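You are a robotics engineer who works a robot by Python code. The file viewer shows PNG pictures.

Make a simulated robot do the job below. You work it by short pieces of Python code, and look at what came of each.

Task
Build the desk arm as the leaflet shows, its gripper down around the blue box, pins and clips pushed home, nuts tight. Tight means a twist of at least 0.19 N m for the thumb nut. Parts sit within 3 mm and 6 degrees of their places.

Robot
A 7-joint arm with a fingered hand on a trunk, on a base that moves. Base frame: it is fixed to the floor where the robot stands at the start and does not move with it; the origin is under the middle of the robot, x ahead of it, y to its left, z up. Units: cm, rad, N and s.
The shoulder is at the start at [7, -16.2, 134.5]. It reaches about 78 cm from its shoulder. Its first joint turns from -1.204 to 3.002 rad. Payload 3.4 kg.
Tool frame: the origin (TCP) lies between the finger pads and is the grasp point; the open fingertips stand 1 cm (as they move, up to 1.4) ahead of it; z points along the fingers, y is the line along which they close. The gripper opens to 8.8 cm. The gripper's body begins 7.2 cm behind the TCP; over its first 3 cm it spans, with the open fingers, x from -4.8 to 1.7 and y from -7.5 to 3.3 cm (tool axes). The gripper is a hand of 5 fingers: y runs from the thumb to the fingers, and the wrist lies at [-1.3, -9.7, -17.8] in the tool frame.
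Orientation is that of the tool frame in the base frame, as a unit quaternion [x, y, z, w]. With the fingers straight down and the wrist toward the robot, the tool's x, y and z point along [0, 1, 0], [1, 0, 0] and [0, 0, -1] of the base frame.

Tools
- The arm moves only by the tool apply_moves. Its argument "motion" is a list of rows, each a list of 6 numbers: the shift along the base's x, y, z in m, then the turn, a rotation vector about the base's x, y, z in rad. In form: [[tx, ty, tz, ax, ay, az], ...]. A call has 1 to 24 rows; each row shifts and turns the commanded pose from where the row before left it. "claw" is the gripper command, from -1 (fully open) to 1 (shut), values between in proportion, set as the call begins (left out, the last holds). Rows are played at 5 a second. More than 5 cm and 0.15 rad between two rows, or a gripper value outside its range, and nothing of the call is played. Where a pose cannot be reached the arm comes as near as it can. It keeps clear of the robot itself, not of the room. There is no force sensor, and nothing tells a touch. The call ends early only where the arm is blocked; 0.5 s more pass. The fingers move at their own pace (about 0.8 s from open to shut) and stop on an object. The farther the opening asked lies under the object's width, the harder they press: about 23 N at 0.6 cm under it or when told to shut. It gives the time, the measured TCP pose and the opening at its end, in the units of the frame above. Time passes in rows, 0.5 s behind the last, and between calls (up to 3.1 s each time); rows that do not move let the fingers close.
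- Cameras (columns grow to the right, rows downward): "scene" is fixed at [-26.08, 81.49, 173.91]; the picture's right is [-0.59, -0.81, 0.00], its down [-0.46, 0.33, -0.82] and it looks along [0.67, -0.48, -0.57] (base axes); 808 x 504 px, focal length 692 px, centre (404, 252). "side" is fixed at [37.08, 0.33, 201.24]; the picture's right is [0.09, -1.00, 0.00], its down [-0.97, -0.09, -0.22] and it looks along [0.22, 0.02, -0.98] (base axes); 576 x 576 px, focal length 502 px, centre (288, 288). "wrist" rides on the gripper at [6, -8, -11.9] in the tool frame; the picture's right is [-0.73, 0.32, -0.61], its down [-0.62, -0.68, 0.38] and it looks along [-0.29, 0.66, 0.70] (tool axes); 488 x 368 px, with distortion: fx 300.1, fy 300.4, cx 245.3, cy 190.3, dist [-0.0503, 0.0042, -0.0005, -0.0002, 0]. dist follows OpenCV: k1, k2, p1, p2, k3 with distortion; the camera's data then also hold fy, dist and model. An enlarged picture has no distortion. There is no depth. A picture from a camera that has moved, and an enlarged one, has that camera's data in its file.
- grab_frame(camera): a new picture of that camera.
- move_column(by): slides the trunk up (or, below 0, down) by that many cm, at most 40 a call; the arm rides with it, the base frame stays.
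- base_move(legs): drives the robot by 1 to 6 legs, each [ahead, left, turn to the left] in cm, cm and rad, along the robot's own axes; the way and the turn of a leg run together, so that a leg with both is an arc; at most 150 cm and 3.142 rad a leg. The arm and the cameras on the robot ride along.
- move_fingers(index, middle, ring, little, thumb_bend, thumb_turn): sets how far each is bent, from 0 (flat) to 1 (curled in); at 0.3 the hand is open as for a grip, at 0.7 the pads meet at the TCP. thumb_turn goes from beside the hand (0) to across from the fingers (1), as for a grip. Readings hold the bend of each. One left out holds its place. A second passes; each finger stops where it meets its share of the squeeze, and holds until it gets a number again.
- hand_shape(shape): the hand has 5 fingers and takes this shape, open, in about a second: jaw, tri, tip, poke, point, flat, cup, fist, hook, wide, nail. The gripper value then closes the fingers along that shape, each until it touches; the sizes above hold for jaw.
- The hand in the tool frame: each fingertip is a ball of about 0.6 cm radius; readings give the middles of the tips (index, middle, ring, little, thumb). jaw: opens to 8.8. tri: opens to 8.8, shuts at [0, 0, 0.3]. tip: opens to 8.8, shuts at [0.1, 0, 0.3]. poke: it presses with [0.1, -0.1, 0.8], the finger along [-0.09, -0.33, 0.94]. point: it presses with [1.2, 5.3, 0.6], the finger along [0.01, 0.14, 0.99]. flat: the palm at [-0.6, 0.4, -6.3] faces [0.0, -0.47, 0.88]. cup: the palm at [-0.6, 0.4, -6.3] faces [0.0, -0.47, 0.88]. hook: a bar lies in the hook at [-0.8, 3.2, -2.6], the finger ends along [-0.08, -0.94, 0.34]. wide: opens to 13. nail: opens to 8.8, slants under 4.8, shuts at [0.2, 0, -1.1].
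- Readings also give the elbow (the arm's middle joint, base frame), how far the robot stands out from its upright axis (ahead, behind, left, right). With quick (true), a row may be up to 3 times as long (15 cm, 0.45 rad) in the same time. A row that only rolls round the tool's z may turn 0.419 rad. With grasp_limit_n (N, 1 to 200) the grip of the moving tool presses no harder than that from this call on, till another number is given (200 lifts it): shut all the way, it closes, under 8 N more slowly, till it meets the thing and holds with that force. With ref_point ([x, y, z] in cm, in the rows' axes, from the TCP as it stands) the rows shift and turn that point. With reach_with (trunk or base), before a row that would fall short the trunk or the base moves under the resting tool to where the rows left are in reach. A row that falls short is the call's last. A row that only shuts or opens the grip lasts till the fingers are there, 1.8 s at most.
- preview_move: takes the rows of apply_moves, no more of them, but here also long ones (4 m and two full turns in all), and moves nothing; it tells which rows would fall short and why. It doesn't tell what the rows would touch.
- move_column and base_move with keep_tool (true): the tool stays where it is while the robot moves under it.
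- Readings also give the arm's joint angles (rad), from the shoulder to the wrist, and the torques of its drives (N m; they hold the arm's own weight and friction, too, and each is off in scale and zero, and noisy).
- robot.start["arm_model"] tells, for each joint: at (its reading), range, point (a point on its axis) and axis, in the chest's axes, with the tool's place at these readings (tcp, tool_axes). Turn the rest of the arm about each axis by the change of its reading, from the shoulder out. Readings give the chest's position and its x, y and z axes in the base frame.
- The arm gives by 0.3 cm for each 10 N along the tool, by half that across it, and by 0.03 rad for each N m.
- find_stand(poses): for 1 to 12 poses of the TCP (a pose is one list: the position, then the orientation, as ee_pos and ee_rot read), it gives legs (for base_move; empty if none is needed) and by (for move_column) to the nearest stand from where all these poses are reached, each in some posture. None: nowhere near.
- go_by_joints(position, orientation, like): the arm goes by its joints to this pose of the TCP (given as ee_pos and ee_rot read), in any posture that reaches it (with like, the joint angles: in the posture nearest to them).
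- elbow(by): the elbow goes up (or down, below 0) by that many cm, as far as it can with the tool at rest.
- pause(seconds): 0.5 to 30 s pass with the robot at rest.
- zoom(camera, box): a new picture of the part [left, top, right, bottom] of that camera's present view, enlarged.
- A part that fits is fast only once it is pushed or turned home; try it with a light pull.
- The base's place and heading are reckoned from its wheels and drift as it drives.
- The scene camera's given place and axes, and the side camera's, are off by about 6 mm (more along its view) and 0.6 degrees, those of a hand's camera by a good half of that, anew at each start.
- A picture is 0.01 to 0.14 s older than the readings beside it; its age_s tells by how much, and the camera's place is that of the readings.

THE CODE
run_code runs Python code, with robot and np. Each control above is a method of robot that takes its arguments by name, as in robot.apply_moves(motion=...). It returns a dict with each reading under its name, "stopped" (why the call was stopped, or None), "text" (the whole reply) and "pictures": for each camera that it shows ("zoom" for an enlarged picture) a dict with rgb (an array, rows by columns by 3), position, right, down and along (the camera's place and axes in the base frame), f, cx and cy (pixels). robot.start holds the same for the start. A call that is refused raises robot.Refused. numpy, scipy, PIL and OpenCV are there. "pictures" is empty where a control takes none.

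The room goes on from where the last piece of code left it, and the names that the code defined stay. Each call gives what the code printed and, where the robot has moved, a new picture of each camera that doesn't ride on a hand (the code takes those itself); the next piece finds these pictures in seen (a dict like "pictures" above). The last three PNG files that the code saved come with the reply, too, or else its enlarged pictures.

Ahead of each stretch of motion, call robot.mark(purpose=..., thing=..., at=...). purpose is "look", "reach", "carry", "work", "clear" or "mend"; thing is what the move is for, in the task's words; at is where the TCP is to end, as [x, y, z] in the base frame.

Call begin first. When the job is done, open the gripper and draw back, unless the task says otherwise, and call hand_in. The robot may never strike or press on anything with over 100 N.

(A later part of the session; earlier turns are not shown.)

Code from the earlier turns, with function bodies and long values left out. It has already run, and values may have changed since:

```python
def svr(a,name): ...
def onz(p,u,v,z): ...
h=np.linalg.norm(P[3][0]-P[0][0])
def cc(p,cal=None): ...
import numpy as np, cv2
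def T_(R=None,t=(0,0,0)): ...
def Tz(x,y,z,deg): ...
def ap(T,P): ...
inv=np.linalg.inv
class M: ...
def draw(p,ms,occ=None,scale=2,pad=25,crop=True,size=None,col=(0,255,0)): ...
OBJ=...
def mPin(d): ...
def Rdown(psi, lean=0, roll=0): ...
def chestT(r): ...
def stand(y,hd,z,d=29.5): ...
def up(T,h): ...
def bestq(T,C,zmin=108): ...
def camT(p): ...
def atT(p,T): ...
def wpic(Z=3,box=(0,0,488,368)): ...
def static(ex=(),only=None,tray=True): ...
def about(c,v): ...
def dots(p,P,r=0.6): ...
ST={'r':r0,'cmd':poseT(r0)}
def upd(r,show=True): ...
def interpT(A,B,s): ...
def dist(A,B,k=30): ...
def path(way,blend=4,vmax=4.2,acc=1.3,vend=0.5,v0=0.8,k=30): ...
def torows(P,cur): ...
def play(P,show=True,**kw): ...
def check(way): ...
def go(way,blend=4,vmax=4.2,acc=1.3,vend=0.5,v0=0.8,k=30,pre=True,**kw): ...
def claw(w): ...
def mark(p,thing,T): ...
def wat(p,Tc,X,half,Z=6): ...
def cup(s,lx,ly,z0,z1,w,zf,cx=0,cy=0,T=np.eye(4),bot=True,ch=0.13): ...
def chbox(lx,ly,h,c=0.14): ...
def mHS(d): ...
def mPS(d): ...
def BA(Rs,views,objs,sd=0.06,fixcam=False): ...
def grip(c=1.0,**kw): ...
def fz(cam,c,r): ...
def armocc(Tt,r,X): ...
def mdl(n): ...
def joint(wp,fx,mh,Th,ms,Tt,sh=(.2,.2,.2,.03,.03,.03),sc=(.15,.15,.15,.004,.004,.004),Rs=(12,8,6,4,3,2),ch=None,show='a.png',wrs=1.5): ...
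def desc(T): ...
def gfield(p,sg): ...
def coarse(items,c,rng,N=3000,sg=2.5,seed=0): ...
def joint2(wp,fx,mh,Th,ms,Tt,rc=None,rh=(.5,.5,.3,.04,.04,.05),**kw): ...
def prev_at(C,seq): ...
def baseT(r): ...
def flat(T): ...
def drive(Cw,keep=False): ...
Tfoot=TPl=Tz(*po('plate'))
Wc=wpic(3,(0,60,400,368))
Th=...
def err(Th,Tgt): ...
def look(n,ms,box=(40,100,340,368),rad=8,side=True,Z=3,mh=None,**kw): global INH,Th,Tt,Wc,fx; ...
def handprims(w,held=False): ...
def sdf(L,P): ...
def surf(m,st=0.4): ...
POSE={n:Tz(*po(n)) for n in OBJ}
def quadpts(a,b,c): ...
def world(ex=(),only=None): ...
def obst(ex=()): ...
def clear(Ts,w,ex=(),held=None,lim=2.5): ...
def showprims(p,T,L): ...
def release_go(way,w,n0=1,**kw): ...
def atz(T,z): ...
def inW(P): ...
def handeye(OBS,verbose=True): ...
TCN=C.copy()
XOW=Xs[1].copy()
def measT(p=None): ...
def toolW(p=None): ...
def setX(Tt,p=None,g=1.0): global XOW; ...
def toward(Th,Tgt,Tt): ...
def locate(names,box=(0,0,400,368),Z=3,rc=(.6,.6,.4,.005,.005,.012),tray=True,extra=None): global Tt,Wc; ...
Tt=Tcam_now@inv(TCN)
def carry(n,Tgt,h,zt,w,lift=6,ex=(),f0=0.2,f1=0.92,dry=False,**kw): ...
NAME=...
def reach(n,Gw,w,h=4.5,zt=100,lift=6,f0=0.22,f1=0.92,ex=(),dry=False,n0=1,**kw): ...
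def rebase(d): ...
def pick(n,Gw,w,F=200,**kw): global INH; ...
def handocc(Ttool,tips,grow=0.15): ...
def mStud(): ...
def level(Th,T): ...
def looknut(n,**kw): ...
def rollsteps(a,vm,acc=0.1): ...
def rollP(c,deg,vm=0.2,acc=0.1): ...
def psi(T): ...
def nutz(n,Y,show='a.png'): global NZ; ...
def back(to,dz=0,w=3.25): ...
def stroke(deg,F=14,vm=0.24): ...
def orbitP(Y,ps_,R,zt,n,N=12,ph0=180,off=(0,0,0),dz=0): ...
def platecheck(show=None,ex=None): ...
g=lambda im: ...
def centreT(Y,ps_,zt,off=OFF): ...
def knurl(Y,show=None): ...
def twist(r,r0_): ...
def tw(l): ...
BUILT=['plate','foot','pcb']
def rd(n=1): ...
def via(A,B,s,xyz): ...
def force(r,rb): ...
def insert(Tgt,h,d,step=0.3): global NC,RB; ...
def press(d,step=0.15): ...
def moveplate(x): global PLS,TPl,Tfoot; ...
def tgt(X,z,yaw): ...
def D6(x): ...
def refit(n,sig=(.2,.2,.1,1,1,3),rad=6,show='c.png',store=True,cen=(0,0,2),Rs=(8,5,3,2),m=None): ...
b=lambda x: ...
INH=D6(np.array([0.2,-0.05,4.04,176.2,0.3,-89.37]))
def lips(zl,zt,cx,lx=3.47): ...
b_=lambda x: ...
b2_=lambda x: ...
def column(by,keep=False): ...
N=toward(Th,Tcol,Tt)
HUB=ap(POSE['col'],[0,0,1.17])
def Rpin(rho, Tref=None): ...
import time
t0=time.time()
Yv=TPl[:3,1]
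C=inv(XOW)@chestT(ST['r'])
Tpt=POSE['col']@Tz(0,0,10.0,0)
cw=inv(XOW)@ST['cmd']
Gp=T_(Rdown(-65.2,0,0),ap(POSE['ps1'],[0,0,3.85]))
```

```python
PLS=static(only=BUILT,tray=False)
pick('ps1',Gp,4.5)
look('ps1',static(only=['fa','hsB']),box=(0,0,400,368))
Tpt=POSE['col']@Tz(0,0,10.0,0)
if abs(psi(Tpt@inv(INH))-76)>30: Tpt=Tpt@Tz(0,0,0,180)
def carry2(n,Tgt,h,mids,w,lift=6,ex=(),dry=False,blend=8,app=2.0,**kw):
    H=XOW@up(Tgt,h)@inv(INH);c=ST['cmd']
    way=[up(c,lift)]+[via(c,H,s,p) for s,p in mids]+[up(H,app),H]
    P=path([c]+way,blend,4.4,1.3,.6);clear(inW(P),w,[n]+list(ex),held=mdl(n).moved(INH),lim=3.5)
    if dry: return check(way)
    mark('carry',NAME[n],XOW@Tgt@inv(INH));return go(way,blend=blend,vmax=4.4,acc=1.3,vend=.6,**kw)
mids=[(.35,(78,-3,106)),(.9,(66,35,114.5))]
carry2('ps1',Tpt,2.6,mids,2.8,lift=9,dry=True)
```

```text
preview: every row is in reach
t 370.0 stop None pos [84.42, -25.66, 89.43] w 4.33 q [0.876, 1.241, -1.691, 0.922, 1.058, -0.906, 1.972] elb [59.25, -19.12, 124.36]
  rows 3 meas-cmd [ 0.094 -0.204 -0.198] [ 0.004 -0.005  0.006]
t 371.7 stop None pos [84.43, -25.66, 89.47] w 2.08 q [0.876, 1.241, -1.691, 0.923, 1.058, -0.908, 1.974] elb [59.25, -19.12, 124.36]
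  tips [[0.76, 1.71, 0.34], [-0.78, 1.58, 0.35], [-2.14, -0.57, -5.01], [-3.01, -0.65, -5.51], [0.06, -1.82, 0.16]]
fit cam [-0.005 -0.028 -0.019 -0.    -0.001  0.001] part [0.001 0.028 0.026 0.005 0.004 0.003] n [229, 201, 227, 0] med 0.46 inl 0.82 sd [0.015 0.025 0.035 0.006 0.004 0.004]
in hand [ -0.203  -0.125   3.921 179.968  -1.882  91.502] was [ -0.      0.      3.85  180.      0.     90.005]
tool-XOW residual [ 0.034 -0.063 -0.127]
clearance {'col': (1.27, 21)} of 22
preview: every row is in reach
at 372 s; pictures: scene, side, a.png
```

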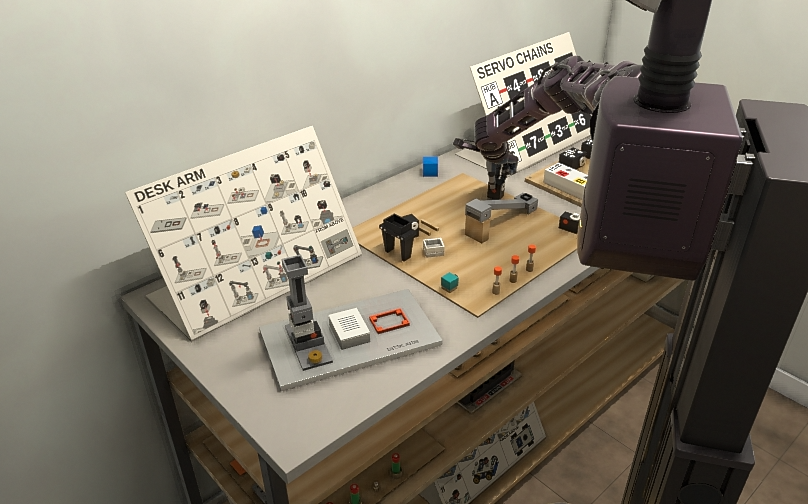

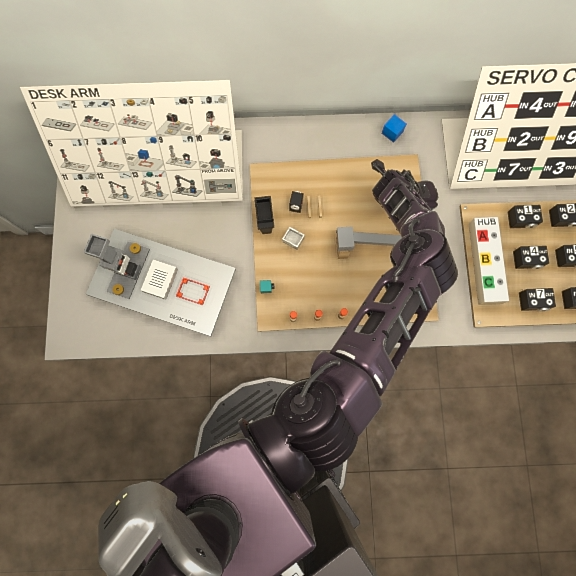

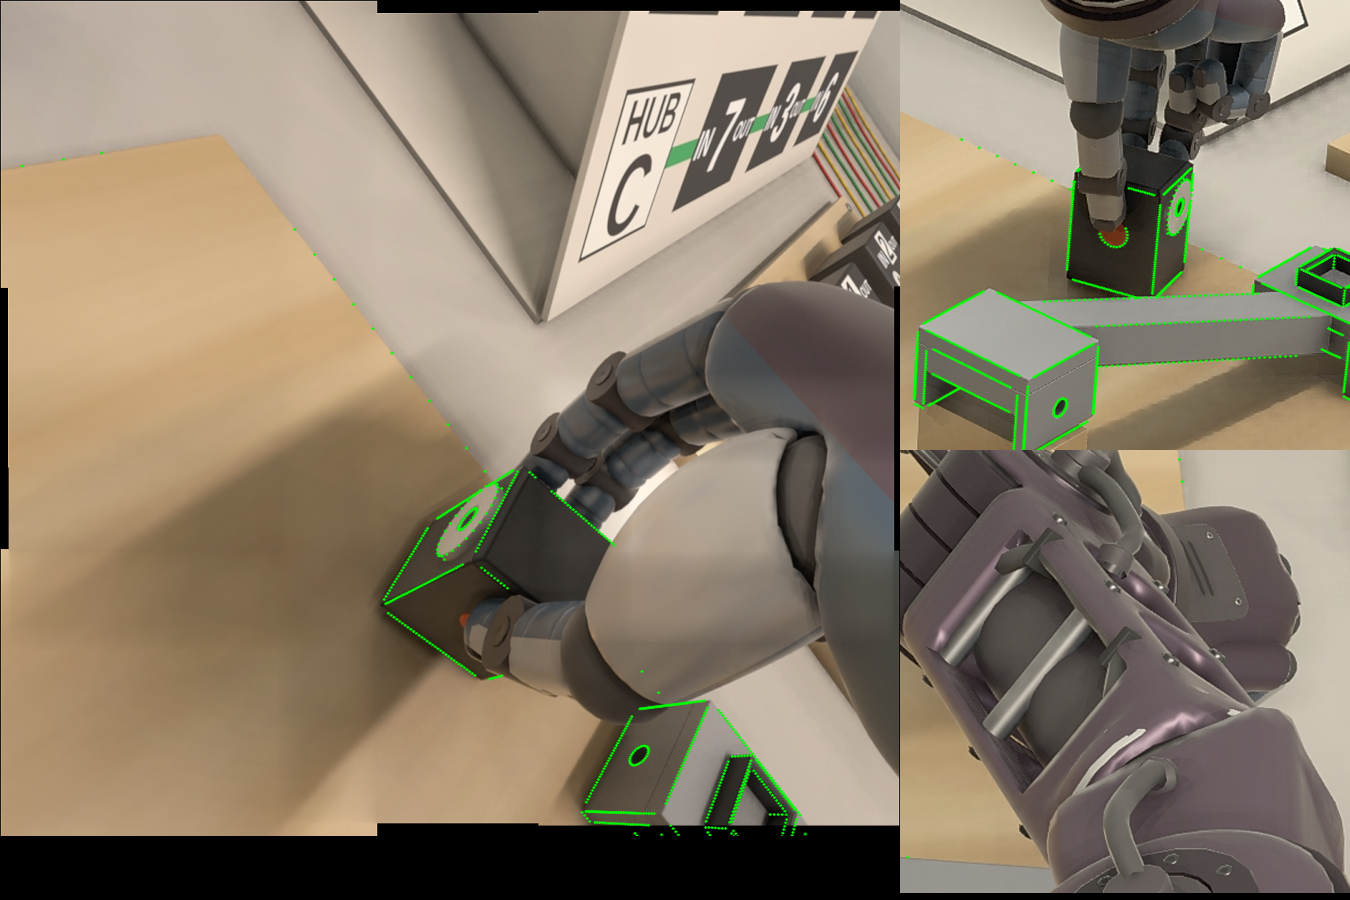

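```python
carry2('ps1',Tpt,2.7,mids,2.8,lift=9)
look('ps1',PLS,box=(0,0,400,368),rad=9);err(Th,Tpt)
```

```text
clearance {'col': (1.36, 21)} of 22
preview: every row is in reach
t 377.1 stop None pos [63.73, 40.66, 110.39] w 2.03 q [1.429, 0.532, -1.515, 1.581, 1.155, -0.929, 0.466] elb [63.98, 4.01, 128.45]
  rows 22 meas-cmd [ 0.142 -0.273 -0.177] [-0.    -0.003 -0.001]
fit cam [-0.005  0.008  0.014 -0.    -0.    -0.002] part [-0.003 -0.002 -0.029 -0.001  0.005  0.002] n [1434, 205, 201, 90] med 0.36 inl 0.87 sd [0.015 0.013 0.027 0.003 0.003 0.003]
in hand [  -0.16    -0.111    3.891 -178.056   -0.81    90.284] was [ -0.203  -0.125   3.921 179.968  -1.882  91.502]
tool-XOW residual [-0.072  0.068 -0.07 ]
error in target frame (cm,deg) [-0.149 -0.104  2.545  1.706 -1.276  1.245]
at 377 s; pictures: scene, side, a.png
```

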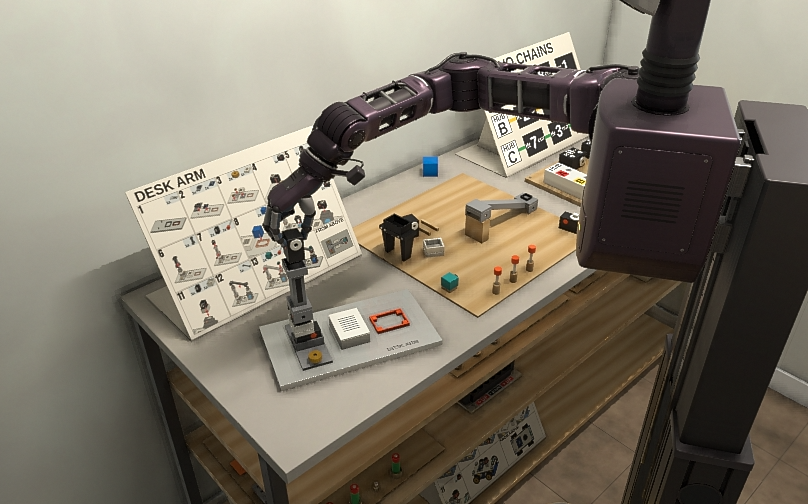

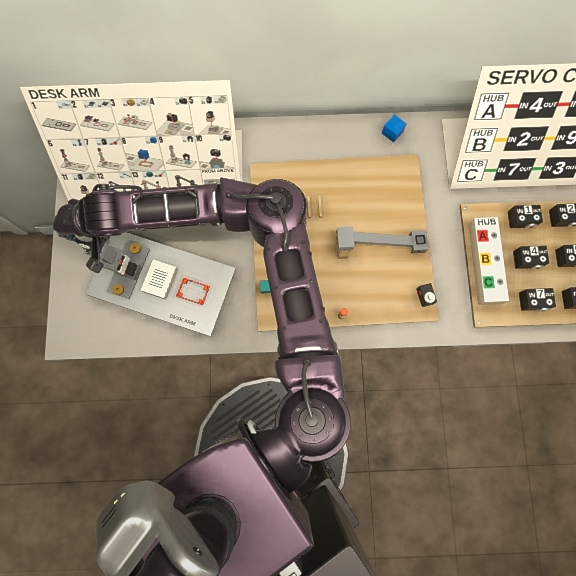

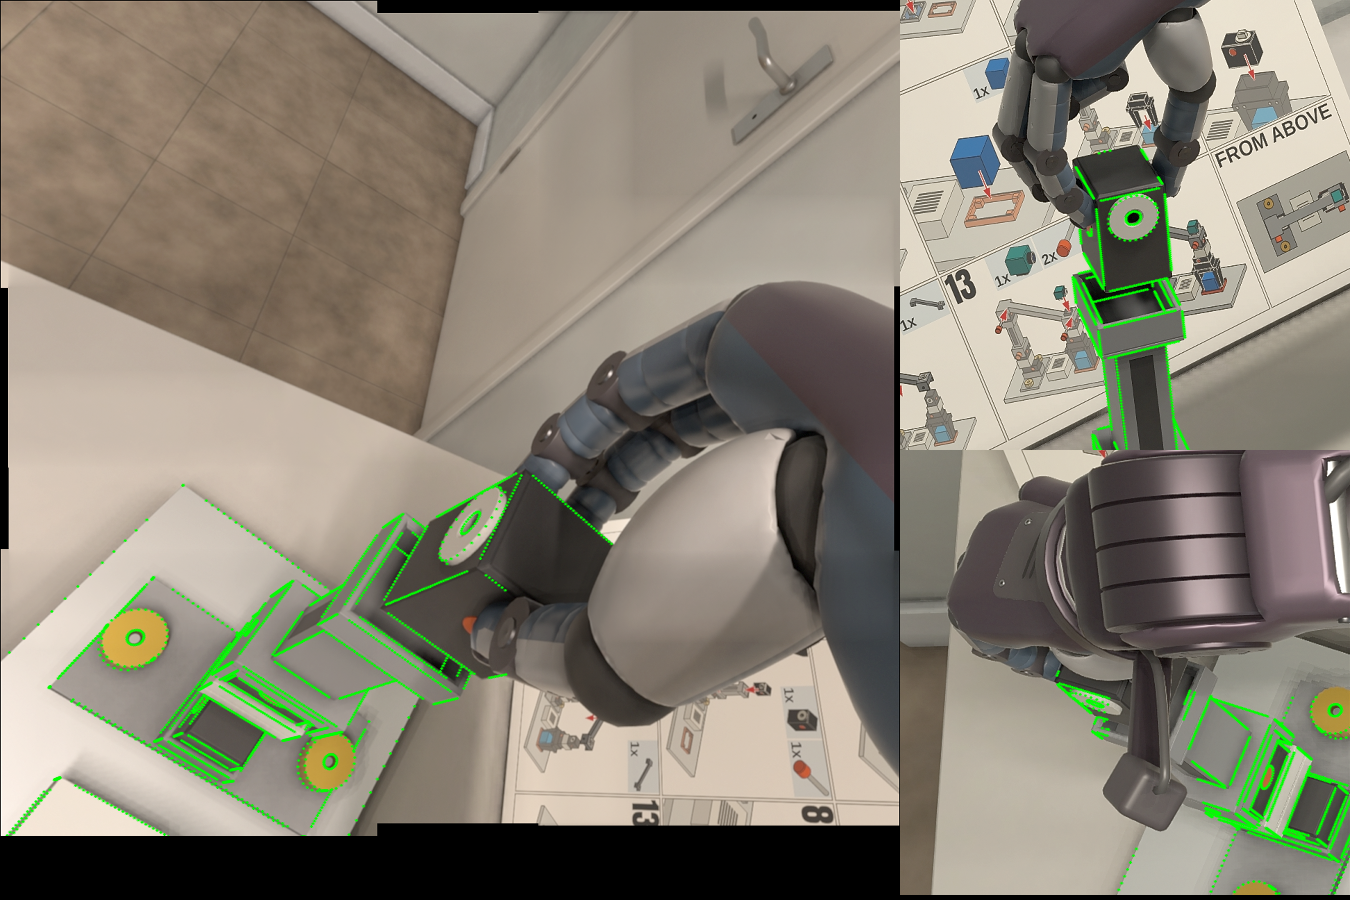

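```python
mark('work','pivot servo',toward(Th,Tpt,Tt))
insert(Tpt,1.75,0.2,step=0.28)
look('ps1',PLS,box=(0,0,400,368),rad=9,rh=(.1,.1,.1,.02,.02,.02));err(Th,Tpt)
svr(draw(cc(fz('scene',ap(Th,[0,0,-3]),9)),M().add(PLS).add(mdl('ps1'),Tpt),crop=False,size=1000),'b.png')
```

```text
t 379.4 stop None pos [63.41, 41.08, 107.74] w 2.01 q [1.389, 0.496, -1.538, 1.545, 1.087, -0.923, 0.499] elb [63.64, 5.08, 127.62]
  rows 9 meas-cmd [-0.023 -0.139 -0.074] [0.006 0.002 0.007]
force on things (N) [-0.1  0.1 -3.5] moment [-0.01 -0.02  0.03]
fit cam [-0.012 -0.044  0.037  0.003  0.    -0.002] part [ 0.049  0.028 -0.057 -0.005 -0.004  0.001] n [1426, 140, 136, 25] med 0.35 inl 0.86 sd [0.023 0.025 0.026 0.006 0.005 0.004]
in hand [  -0.195   -0.095    3.928 -178.644   -1.758   91.705] was [  -0.16    -0.111    3.891 -178.056   -0.81    90.284]
tool-XOW residual [ 0.082 -0.015  0.002]
error in target frame (cm,deg) [ 0.052 -0.044 -0.12   0.102  0.419 -1.147]
at 379 s; pictures: scene, side, a.png, b.png
```

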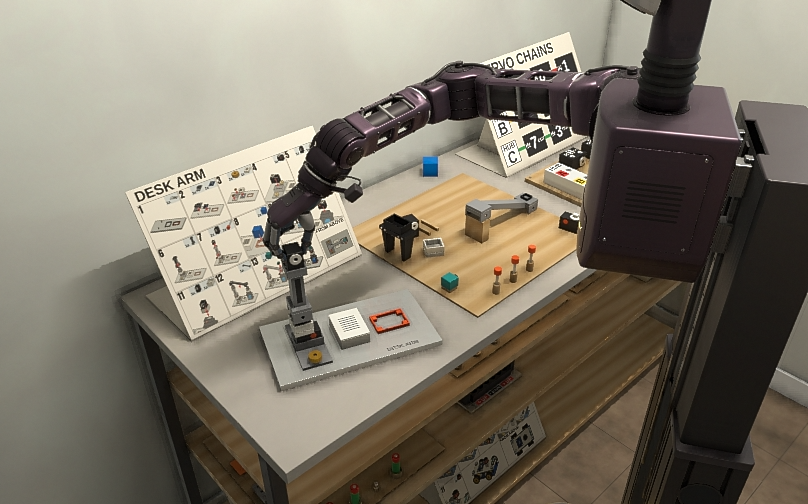

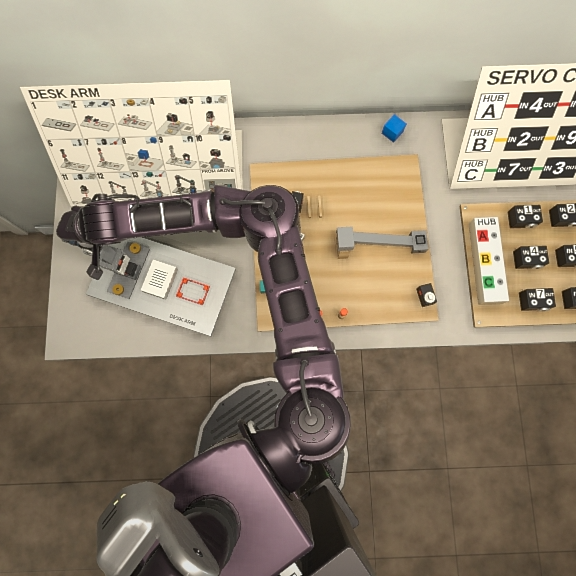

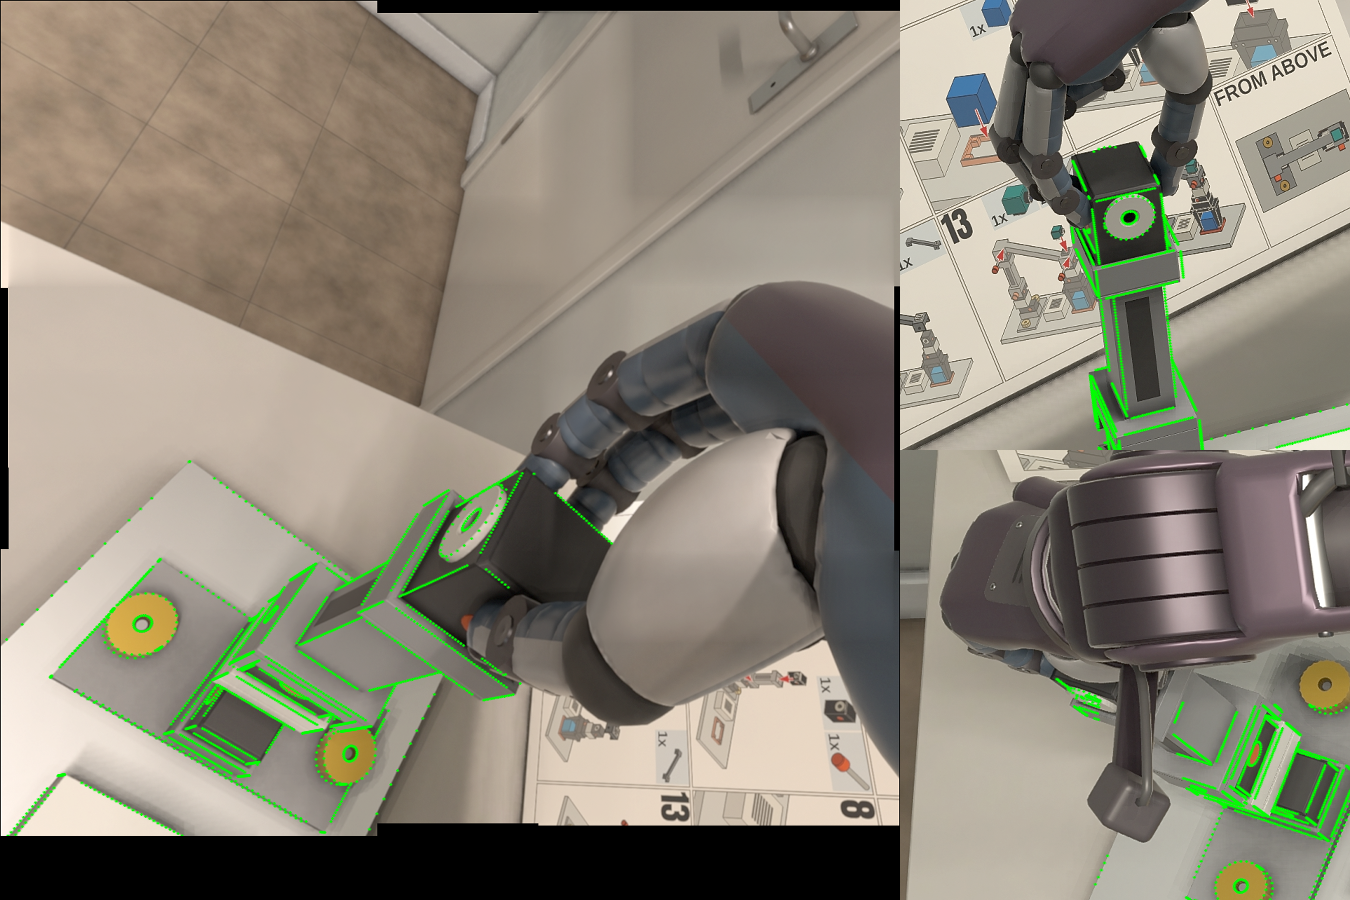

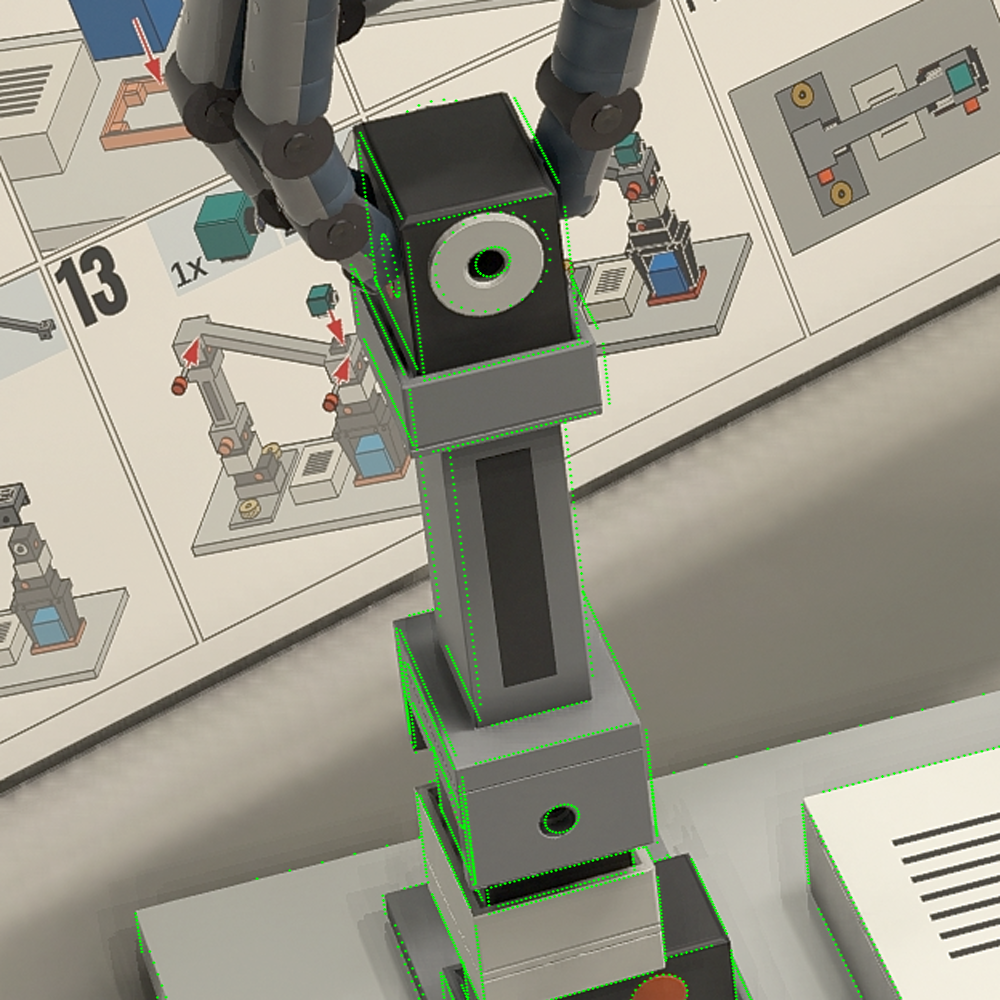

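```python
POSE['ps1']=Tpt.copy();BUILT.append('ps1');PLS=static(only=BUILT,tray=False)
C=inv(XOW)@chestT(ST['r'])
for n in ('pin0','pin1','pin2'):
    print(n,[(ps,round(bestq(T_(Rdown(ps),POSE[n][:3,3]-[0,0,.2]),C)[0],2),round(bestq(T_(Rdown(ps),POSE[n][:3,3]+[0,0,8]),C)[0],2)) for ps in range(-60,181,30)])
HUB=ap(POSE['col'],[0,0,1.17])
SQ=T_(Rdown(-13.4,0,-55),HUB-Yv*0.6);print(SQ[:3,2],TPl[:3,0])
if SQ[:3,2]@TPl[:3,0]>0: SQ=T_(Rdown(-13.4,0,55),HUB-Yv*0.6)
res=[]
for rho in (-90,-105,-120):
    A=T_(Rpin(rho),HUB-Yv*3.2);B=T_(Rpin(rho),HUB-Yv*10)
    for y in (35,40,45,50):
        for hd in (0,10,20,30,40):
            for d in (30,36,42):
                Cs=stand(y,hd,132.8,d);m=[bestq(T,Cs,100)[0] for T in (A,B,SQ)]
                res.append((round(min(m[:2]),2),rho,y,hd,d,np.round(m,2)))
res.sort(key=lambda a:-a[0])
for y in (35,40,45,50):
    for a in [a for a in res if a[2]==y][:5]: print(a)
```

```text
pin0 [(-60, np.float64(-0.05), np.float64(-0.09)), (-30, np.float64(-0.17), -1), (0, np.float64(0.05), -1), (30, np.float64(0.14), -1), (60, np.float64(0.24), np.float64(0.01)), (90, np.float64(0.38), np.float64(0.17)), (120, np.float64(0.52), np.float64(0.32)), (150, np.float64(0.6), np.float64(0.37)), (180, np.float64(0.39), np.float64(0.21))]
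pin1 [(-60, np.float64(-0.08), -1), (-30, np.float64(-0.19), -1), (0, np.float64(0.12), -1), (30, np.float64(0.13), -1), (60, np.float64(0.32), np.float64(0.1)), (90, np.float64(0.47), np.float64(0.26)), (120, np.float64(0.55), np.float64(0.4)), (150, np.float64(0.52), np.float64(0.47)), (180, np.float64(0.35), np.float64(0.34))]
pin2 [(-60, np.float64(-0.1), -1), (-30, np.float64(-0.08), -1), (0, np.float64(-0.11), -1), (30, np.float64(0.29), np.float64(0.06)), (60, np.float64(0.44), np.float64(0.23)), (90, np.float64(0.59), np.float64(0.39)), (120, np.float64(0.71), np.float64(0.51)), (150, np.float64(0.49), np.float64(0.56)), (180, np.float64(0.3), np.float64(0.5))]
[-0.19  -0.797 -0.574] [-0.233 -0.973  0.   ]
(np.float64(0.58), -120, 35, 30, 36, array([0.69, 0.58, 0.72]))
(np.float64(0.56), -120, 35, 40, 42, array([0.77, 0.56, 0.88]))
(np.float64(0.55), -120, 35, 30, 42, array([0.76, 0.55, 0.95]))
(np.float64(0.54), -120, 35, 20, 36, array([0.67, 0.54, 0.8 ]))
(np.float64(0.53), -120, 35, 10, 42, array([0.68, 0.53, 0.92]))
(np.float64(0.73), -120, 40, 20, 42, array([0.82, 0.73, 1.06]))
(np.float64(0.71), -120, 40, 10, 42, array([0.77, 0.71, 1.02]))
(np.float64(0.64), -120, 40, 0, 42, array([0.7 , 0.64, 0.83]))
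(np.float64(0.64), -120, 40, 30, 42, array([0.81, 0.64, 0.97]))
(np.float64(0.62), -120, 40, 0, 36, array([0.71, 0.62, 0.93]))
(np.float64(0.77), -120, 45, 10, 42, array([0.88, 0.77, 1.12]))
(np.float64(0.76), -120, 45, 0, 42, array([0.81, 0.76, 0.92]))
(np.float64(0.69), -120, 45, 0, 36, array([0.8 , 0.69, 1.03]))
(np.float64(0.68), -120, 45, 20, 42, array([0.88, 0.68, 1.11]))
(np.float64(0.62), -90, 45, 20, 42, array([0.75, 0.62, 1.11]))
(np.float64(0.85), -120, 50, 0, 42, array([0.92, 0.85, 0.96]))
(np.float64(0.76), -90, 50, 30, 42, array([0.92, 0.76, 1.12]))
(np.float64(0.75), -90, 50, 10, 42, array([0.86, 0.75, 1.18]))
(np.float64(0.75), -90, 50, 20, 42, array([0.92, 0.75, 1.19]))
(np.float64(0.75), -120, 50, 10, 42, array([0.97, 0.75, 1.18]))
at 379 s; pictures: none, as the robot has not moved
```

```python
def Gpin(n,ps,d=0.2): return T_(Rdown(ps),POSE[n][:3,3]-[0,0,d])@T_(None,(0,-0.1,0))
Gn=Gpin('pin2',110)
c=ST['cmd'];Hr=XOW@up(Gn,2.8)
way=[up(c,4),via(c,Hr,.5,(68,17,107)),via(c,Hr,.95,(58,-8.5,99)),Hr]
clear(inW(path([c]+way,7,4.6,1.4,.6)),4.4,[],lim=3.5);clear([up(Gn,h) for h in np.arange(0,9,.5)],3.2,['pin2'])
check(way+[XOW@Gn,XOW@up(Gn,9)])
CP=stand(38,25,132.8,40);print(desc(CP))
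# after the drive
L=CP@inv(C)@up(Gn,9);print(desc(L))
A=T_(Rpin(-115),HUB-Yv*3.3);B=T_(Rpin(-115),HUB-Yv*11)
K=chestT(ST['r'])@inv(CP)
print(robot.preview_move(motion=torows(way+[XOW@Gn,XOW@up(Gn,9)]+[K@T for T in (via(L,B,.6,(42,38,101)),B,A)],c))['text'][:400])
clear([B,interpT(B,A,.5),A],1.0,[],lim=5)
```

```text
clearance {'ps1': (0.43, 0), 'col': (2.47, 0), 'pin1': (2.43, 16), 'pin2': (2.34, 16)} of 17
clearance {'pin1': (1.2, 0)} of 18
preview: every row is in reach
[  3.337  38.    132.8     0.      0.     25.   ]
[  36.777   13.654  100.865 -179.985    0.097 -174.783]
would fall short: row 7, 8 (row 7: joint 4 at its end (1 is at the shoulder); short by 12.4 cm and 0.471 rad; another posture of the arm reaches the last pose; with reach_with the robot looks for a place from which the rows are in reach)
fingertips at the last pose, as now bent (base frame): [[73.0, 23.6, 93.3], [73.0, 24.3, 94.7], [67.2, 22.9, 96.7], [66.7, 23.4, 97.6], [72.9, 20.9, 95.4]]
clearance {'ps2': (0.39, 2), 'cp2': (0.68, 2), 'col': (-0.12, 2), 'foot': (4.74, 2), 'hsA': (3.12, 2), 'nut1': (4.32, 2)} of 3
at 379 s; pictures: scene, side
```

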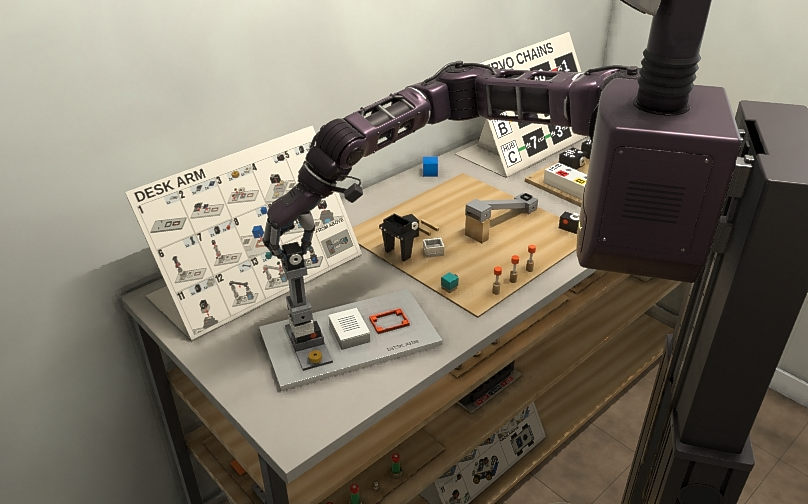

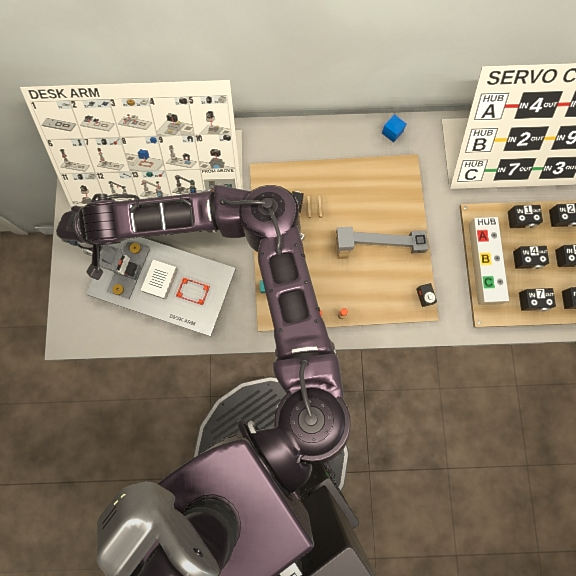

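```python
mark('reach','pin',XOW@Gn)
release_go(way,4.6,2,blend=7)
locate(['pin2','pin1','pin0','cam','fa'])
refit('col',sig=(.2,.2,.1,1,1,3),show=None,cen=(0,0,5),rad=9);refit('ps1',sig=(.2,.2,.1,1,1,3),show='b.png');PLS=static(only=BUILT,tray=False)
```

```text
preview: every row is in reach
t 385.2 stop None pos [56.86, -10.77, 93.98] w 4.57 q [1.136, 1.803, -2.079, 1.92, 2.405, -0.592, -1.943] elb [49.55, -30.14, 132.83]
  rows 19 meas-cmd [ 0.104 -0.227 -0.209] [0.001 0.003 0.001]
fit cam [ 0.005  0.012 -0.01  -0.001  0.     0.001] part [0. 0. 0. 0. 0. 0.] n [333] med 0.28 inl 0.88 sd [0. 0. 0. 0. 0. 0.]
tool [  56.998  -10.652   94.174  179.947   -0.268 -160.067] resid [-0.022 -0.058 -0.056 -0.075  0.142 -0.1  ]
col shift [ 0.045  0.024 -0.006 -0.029  0.016 -0.601] sd [0.006 0.007 0.008 0.061 0.044 0.115] [614, 589] 0.85 in plate [ -8.955  -0.053   7.543  -0.102  -0.023 179.934]
ps1 shift [ 0.034  0.054  0.012  0.001  0.172 -0.975] sd [0.017 0.021 0.013 0.333 0.271 0.19 ] [214, 242] 0.85 in plate [ -8.937  -0.095  17.562  -0.072   0.133 179.56 ]
at 385 s; pictures: scene, side, a.png, b.png
```

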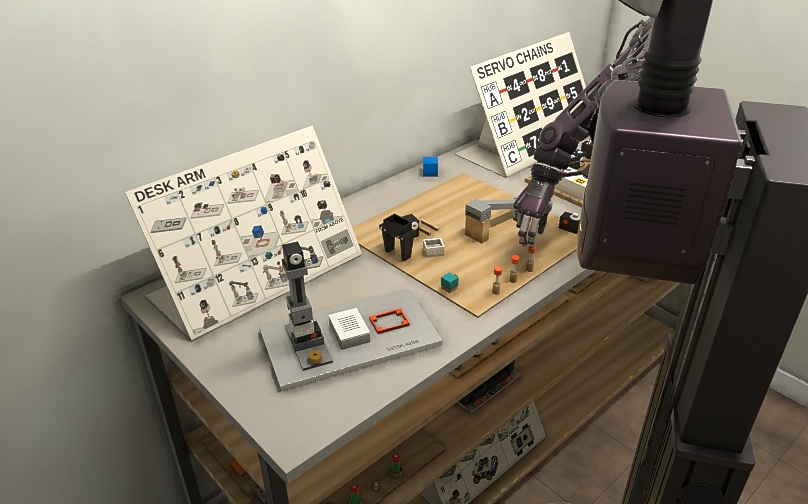

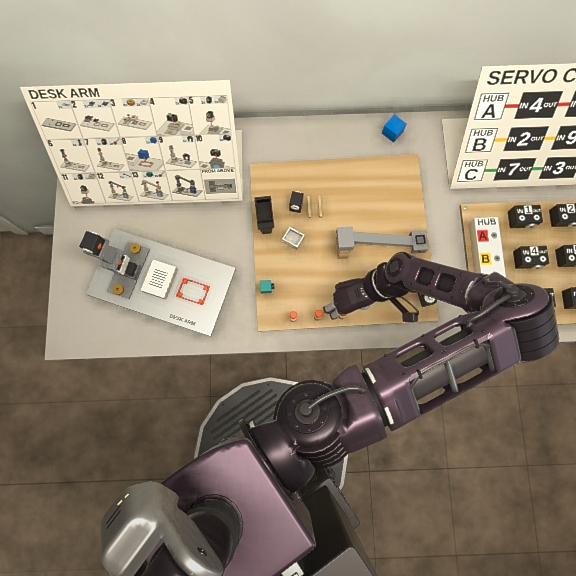

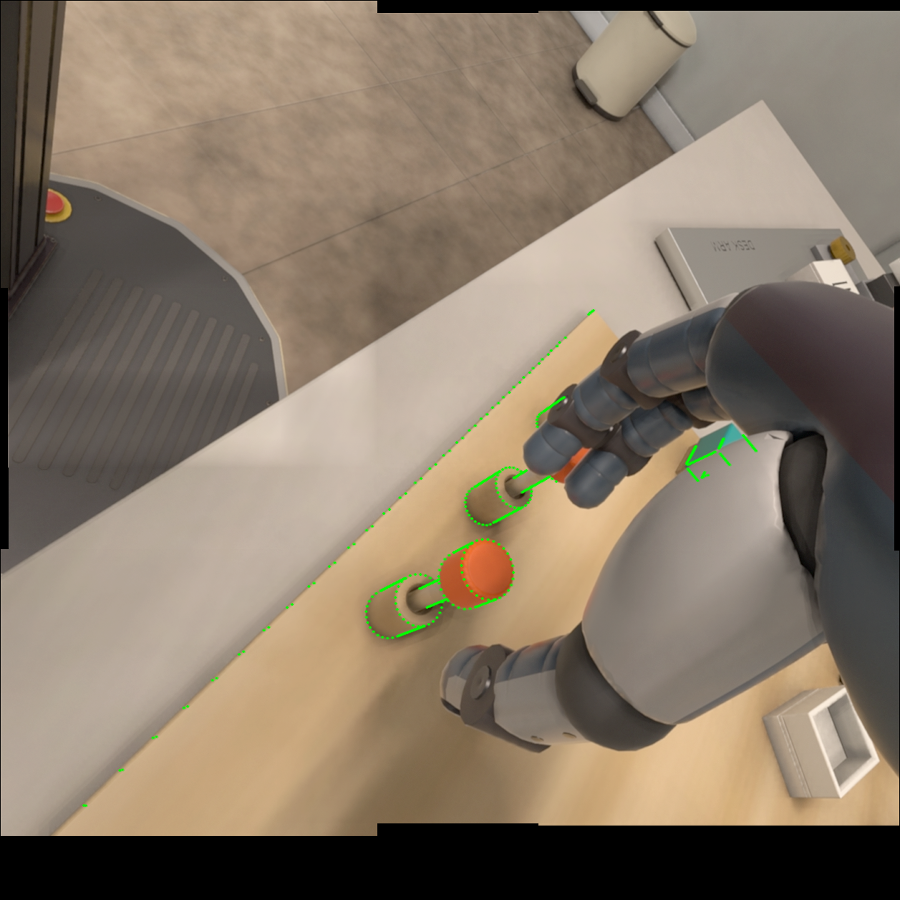

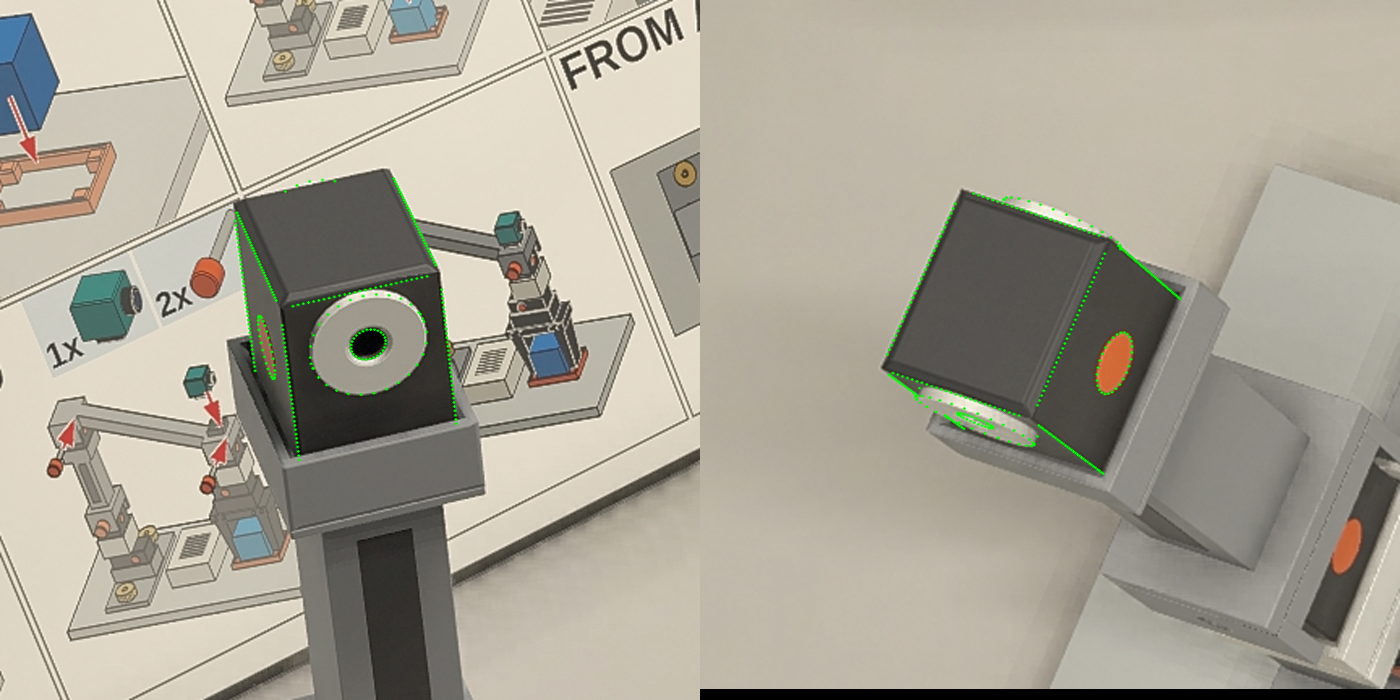

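```python
Pw=atT(Wc,Tt@TCN) if False else Wc
sc_=Wc['rgb'].shape[1]/900
for uv in ((590,105),(612,120),(575,75)):
    print('bin',onz(Wc,np.array(uv)*sc_,0) if True else '')
N=toward(Tt,Gn,Tt);h=ST['cmd'][2,3]-N[2,3]
go([up(N,h*0.55),N],blend=1.0,vmax=1.2,vend=0.4,claw=claw(3.0),grasp_limit_n=16)
locate(['pin2','pin1','cp1'])
print('pin in tool',desc(inv(Tt)@POSE['pin2'])[:3],'wanted',desc(inv(Gn)@POSE['pin2'])[:3],ST['r']['fingertips'])
```

```text
Traceback (most recent call last):
  File "code137", line 4, in <module>
    print('bin',onz(Wc,np.array(uv)*sc_,0) if True else '')
                ~~~^^^^^^^^^^^^^^^^^^^^^^^
TypeError: onz() missing 1 required positional argument: 'z'
at 385 s; pictures: none, as the robot has not moved
```

```python
def onplane(p,uv,z):
    d=np.array(p['along'])+np.array(p['right'])*(uv[0]-p['cx'])/p['f']+np.array(p['down'])*(uv[1]-p['cy'])/p.get('fy',p['f']);o=np.array(p['position']);return o+d*(z-o[2])/d[2]
for uv in ((590,105),(612,120),(575,75),(680,135)):
    print('floor',onplane(Wc,np.array(uv)*sc_,0))
N=toward(Tt,Gn,Tt);h=ST['cmd'][2,3]-N[2,3]
go([up(N,h*0.55),N],blend=1.0,vmax=1.2,vend=0.4,claw=claw(3.0),grasp_limit_n=16)
locate(['pin2','pin1','cp1'])
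print('pin in tool',desc(inv(Tt)@POSE['pin2'])[:3],'wanted',desc(inv(Gn)@POSE['pin2'])[:3],ST['r']['fingertips'])
```

```text
floor [-20.835 198.51    0.   ]
floor [-13.766 206.132   0.   ]
floor [-33.177 202.015   0.   ]
floor [ -1.905 249.784   0.   ]
preview: every row is in reach
t 386.3 stop None pos [56.85, -10.35, 91.36] w 2.8 q [1.164, 1.717, -2.187, 1.857, 2.517, -0.524, -2.058] elb [51.22, -28.79, 131.55]
  rows 3 meas-cmd [ 0.113 -0.127 -0.22 ] [ 0.002  0.008 -0.   ]
fit cam [ 0.004  0.023 -0.02  -0.    -0.     0.001] part [0. 0. 0. 0. 0. 0.] n [289] med 0.35 inl 0.95 sd [0. 0. 0. 0. 0. 0.]
tool [  57.041  -10.228   91.565  179.836   -0.083 -159.916] resid [-0.021 -0.081 -0.006 -0.029  0.016  0.04 ]
pin in tool [ 0.099  0.023 -0.199] wanted [ 0.   0.1 -0.2] [[0.71, 1.72, 0.37], [-0.79, 1.78, 0.21], [-2.08, -0.65, -4.79], [-3.09, -0.64, -5.28], [0.08, -1.53, 0.09]]
at 386 s; pictures: scene, side, a.png
```

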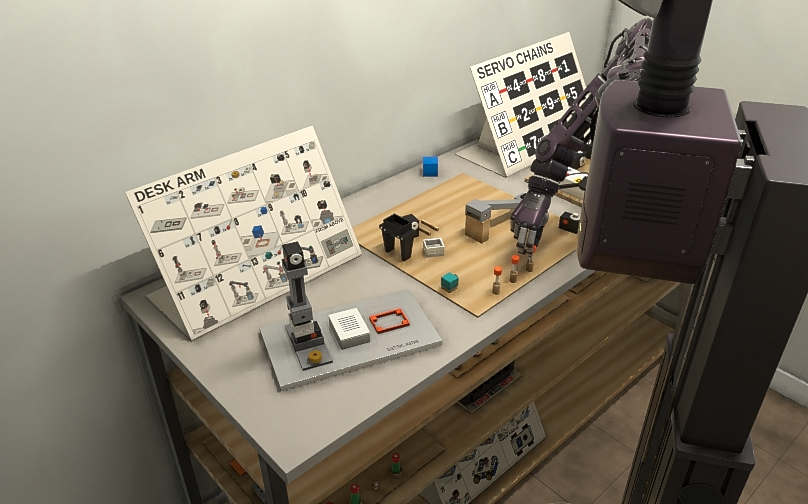

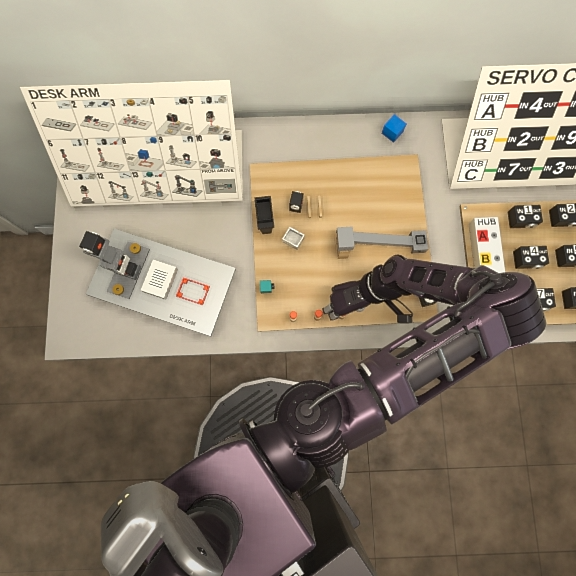

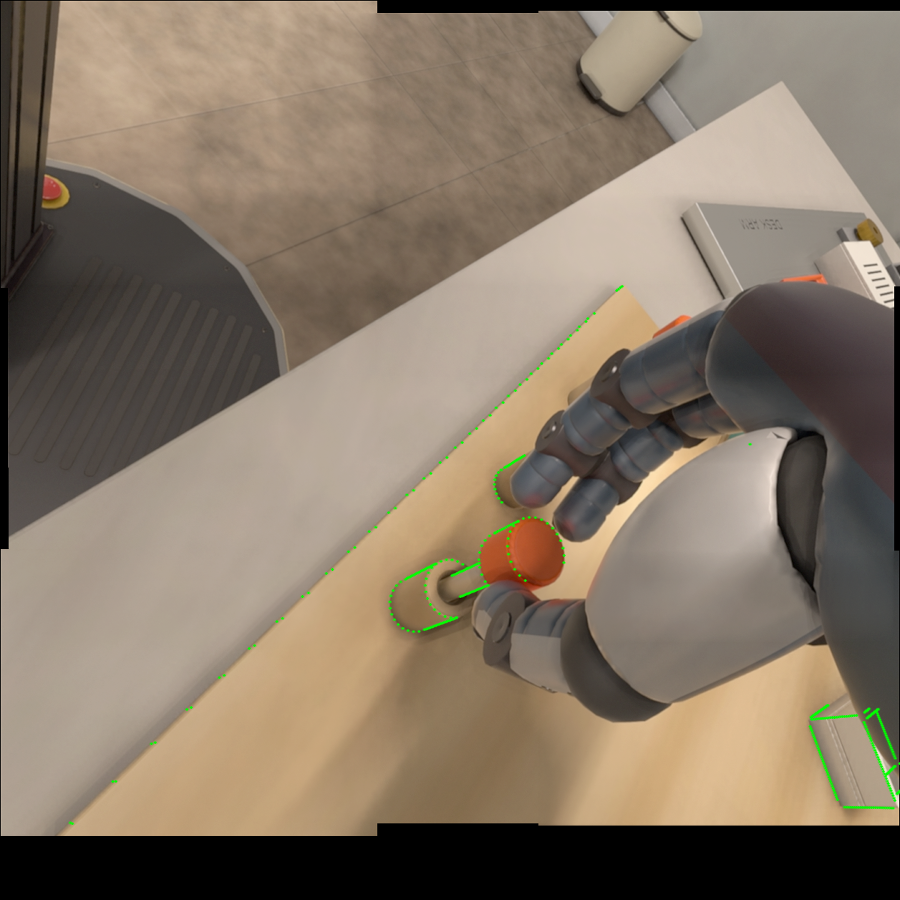

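```python
r=grip()
INH=inv(Tt)@POSE['pin2']
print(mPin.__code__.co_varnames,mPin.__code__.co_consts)
PD=OBJ['pin2'][1]
mp=mPin(PD);print([(np.round(a,2),np.round(b,2),r_) for a,b,r_,_ in mp.cyl])
look('pin2',static(only=['pin1','cp1']),box=(0,0,400,368),mh=mp,rh=(.2,.2,.2,.05,.05,.0001),rad=6)
```

```text
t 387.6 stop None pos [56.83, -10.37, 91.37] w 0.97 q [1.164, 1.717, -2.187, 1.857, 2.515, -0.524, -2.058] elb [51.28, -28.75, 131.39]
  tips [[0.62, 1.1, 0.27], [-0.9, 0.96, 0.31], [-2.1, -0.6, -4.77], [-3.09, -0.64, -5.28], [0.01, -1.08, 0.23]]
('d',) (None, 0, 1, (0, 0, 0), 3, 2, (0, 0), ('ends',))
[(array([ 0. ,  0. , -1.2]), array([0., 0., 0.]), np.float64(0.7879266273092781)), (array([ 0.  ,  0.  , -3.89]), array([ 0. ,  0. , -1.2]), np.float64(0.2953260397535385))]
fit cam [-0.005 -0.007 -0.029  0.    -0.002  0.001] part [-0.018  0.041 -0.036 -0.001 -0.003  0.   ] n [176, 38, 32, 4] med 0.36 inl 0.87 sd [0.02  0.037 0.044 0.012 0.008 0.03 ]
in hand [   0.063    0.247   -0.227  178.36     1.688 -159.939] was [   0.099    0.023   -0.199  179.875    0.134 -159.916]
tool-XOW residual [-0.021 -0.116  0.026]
at 388 s; pictures: scene, side, a.png
```

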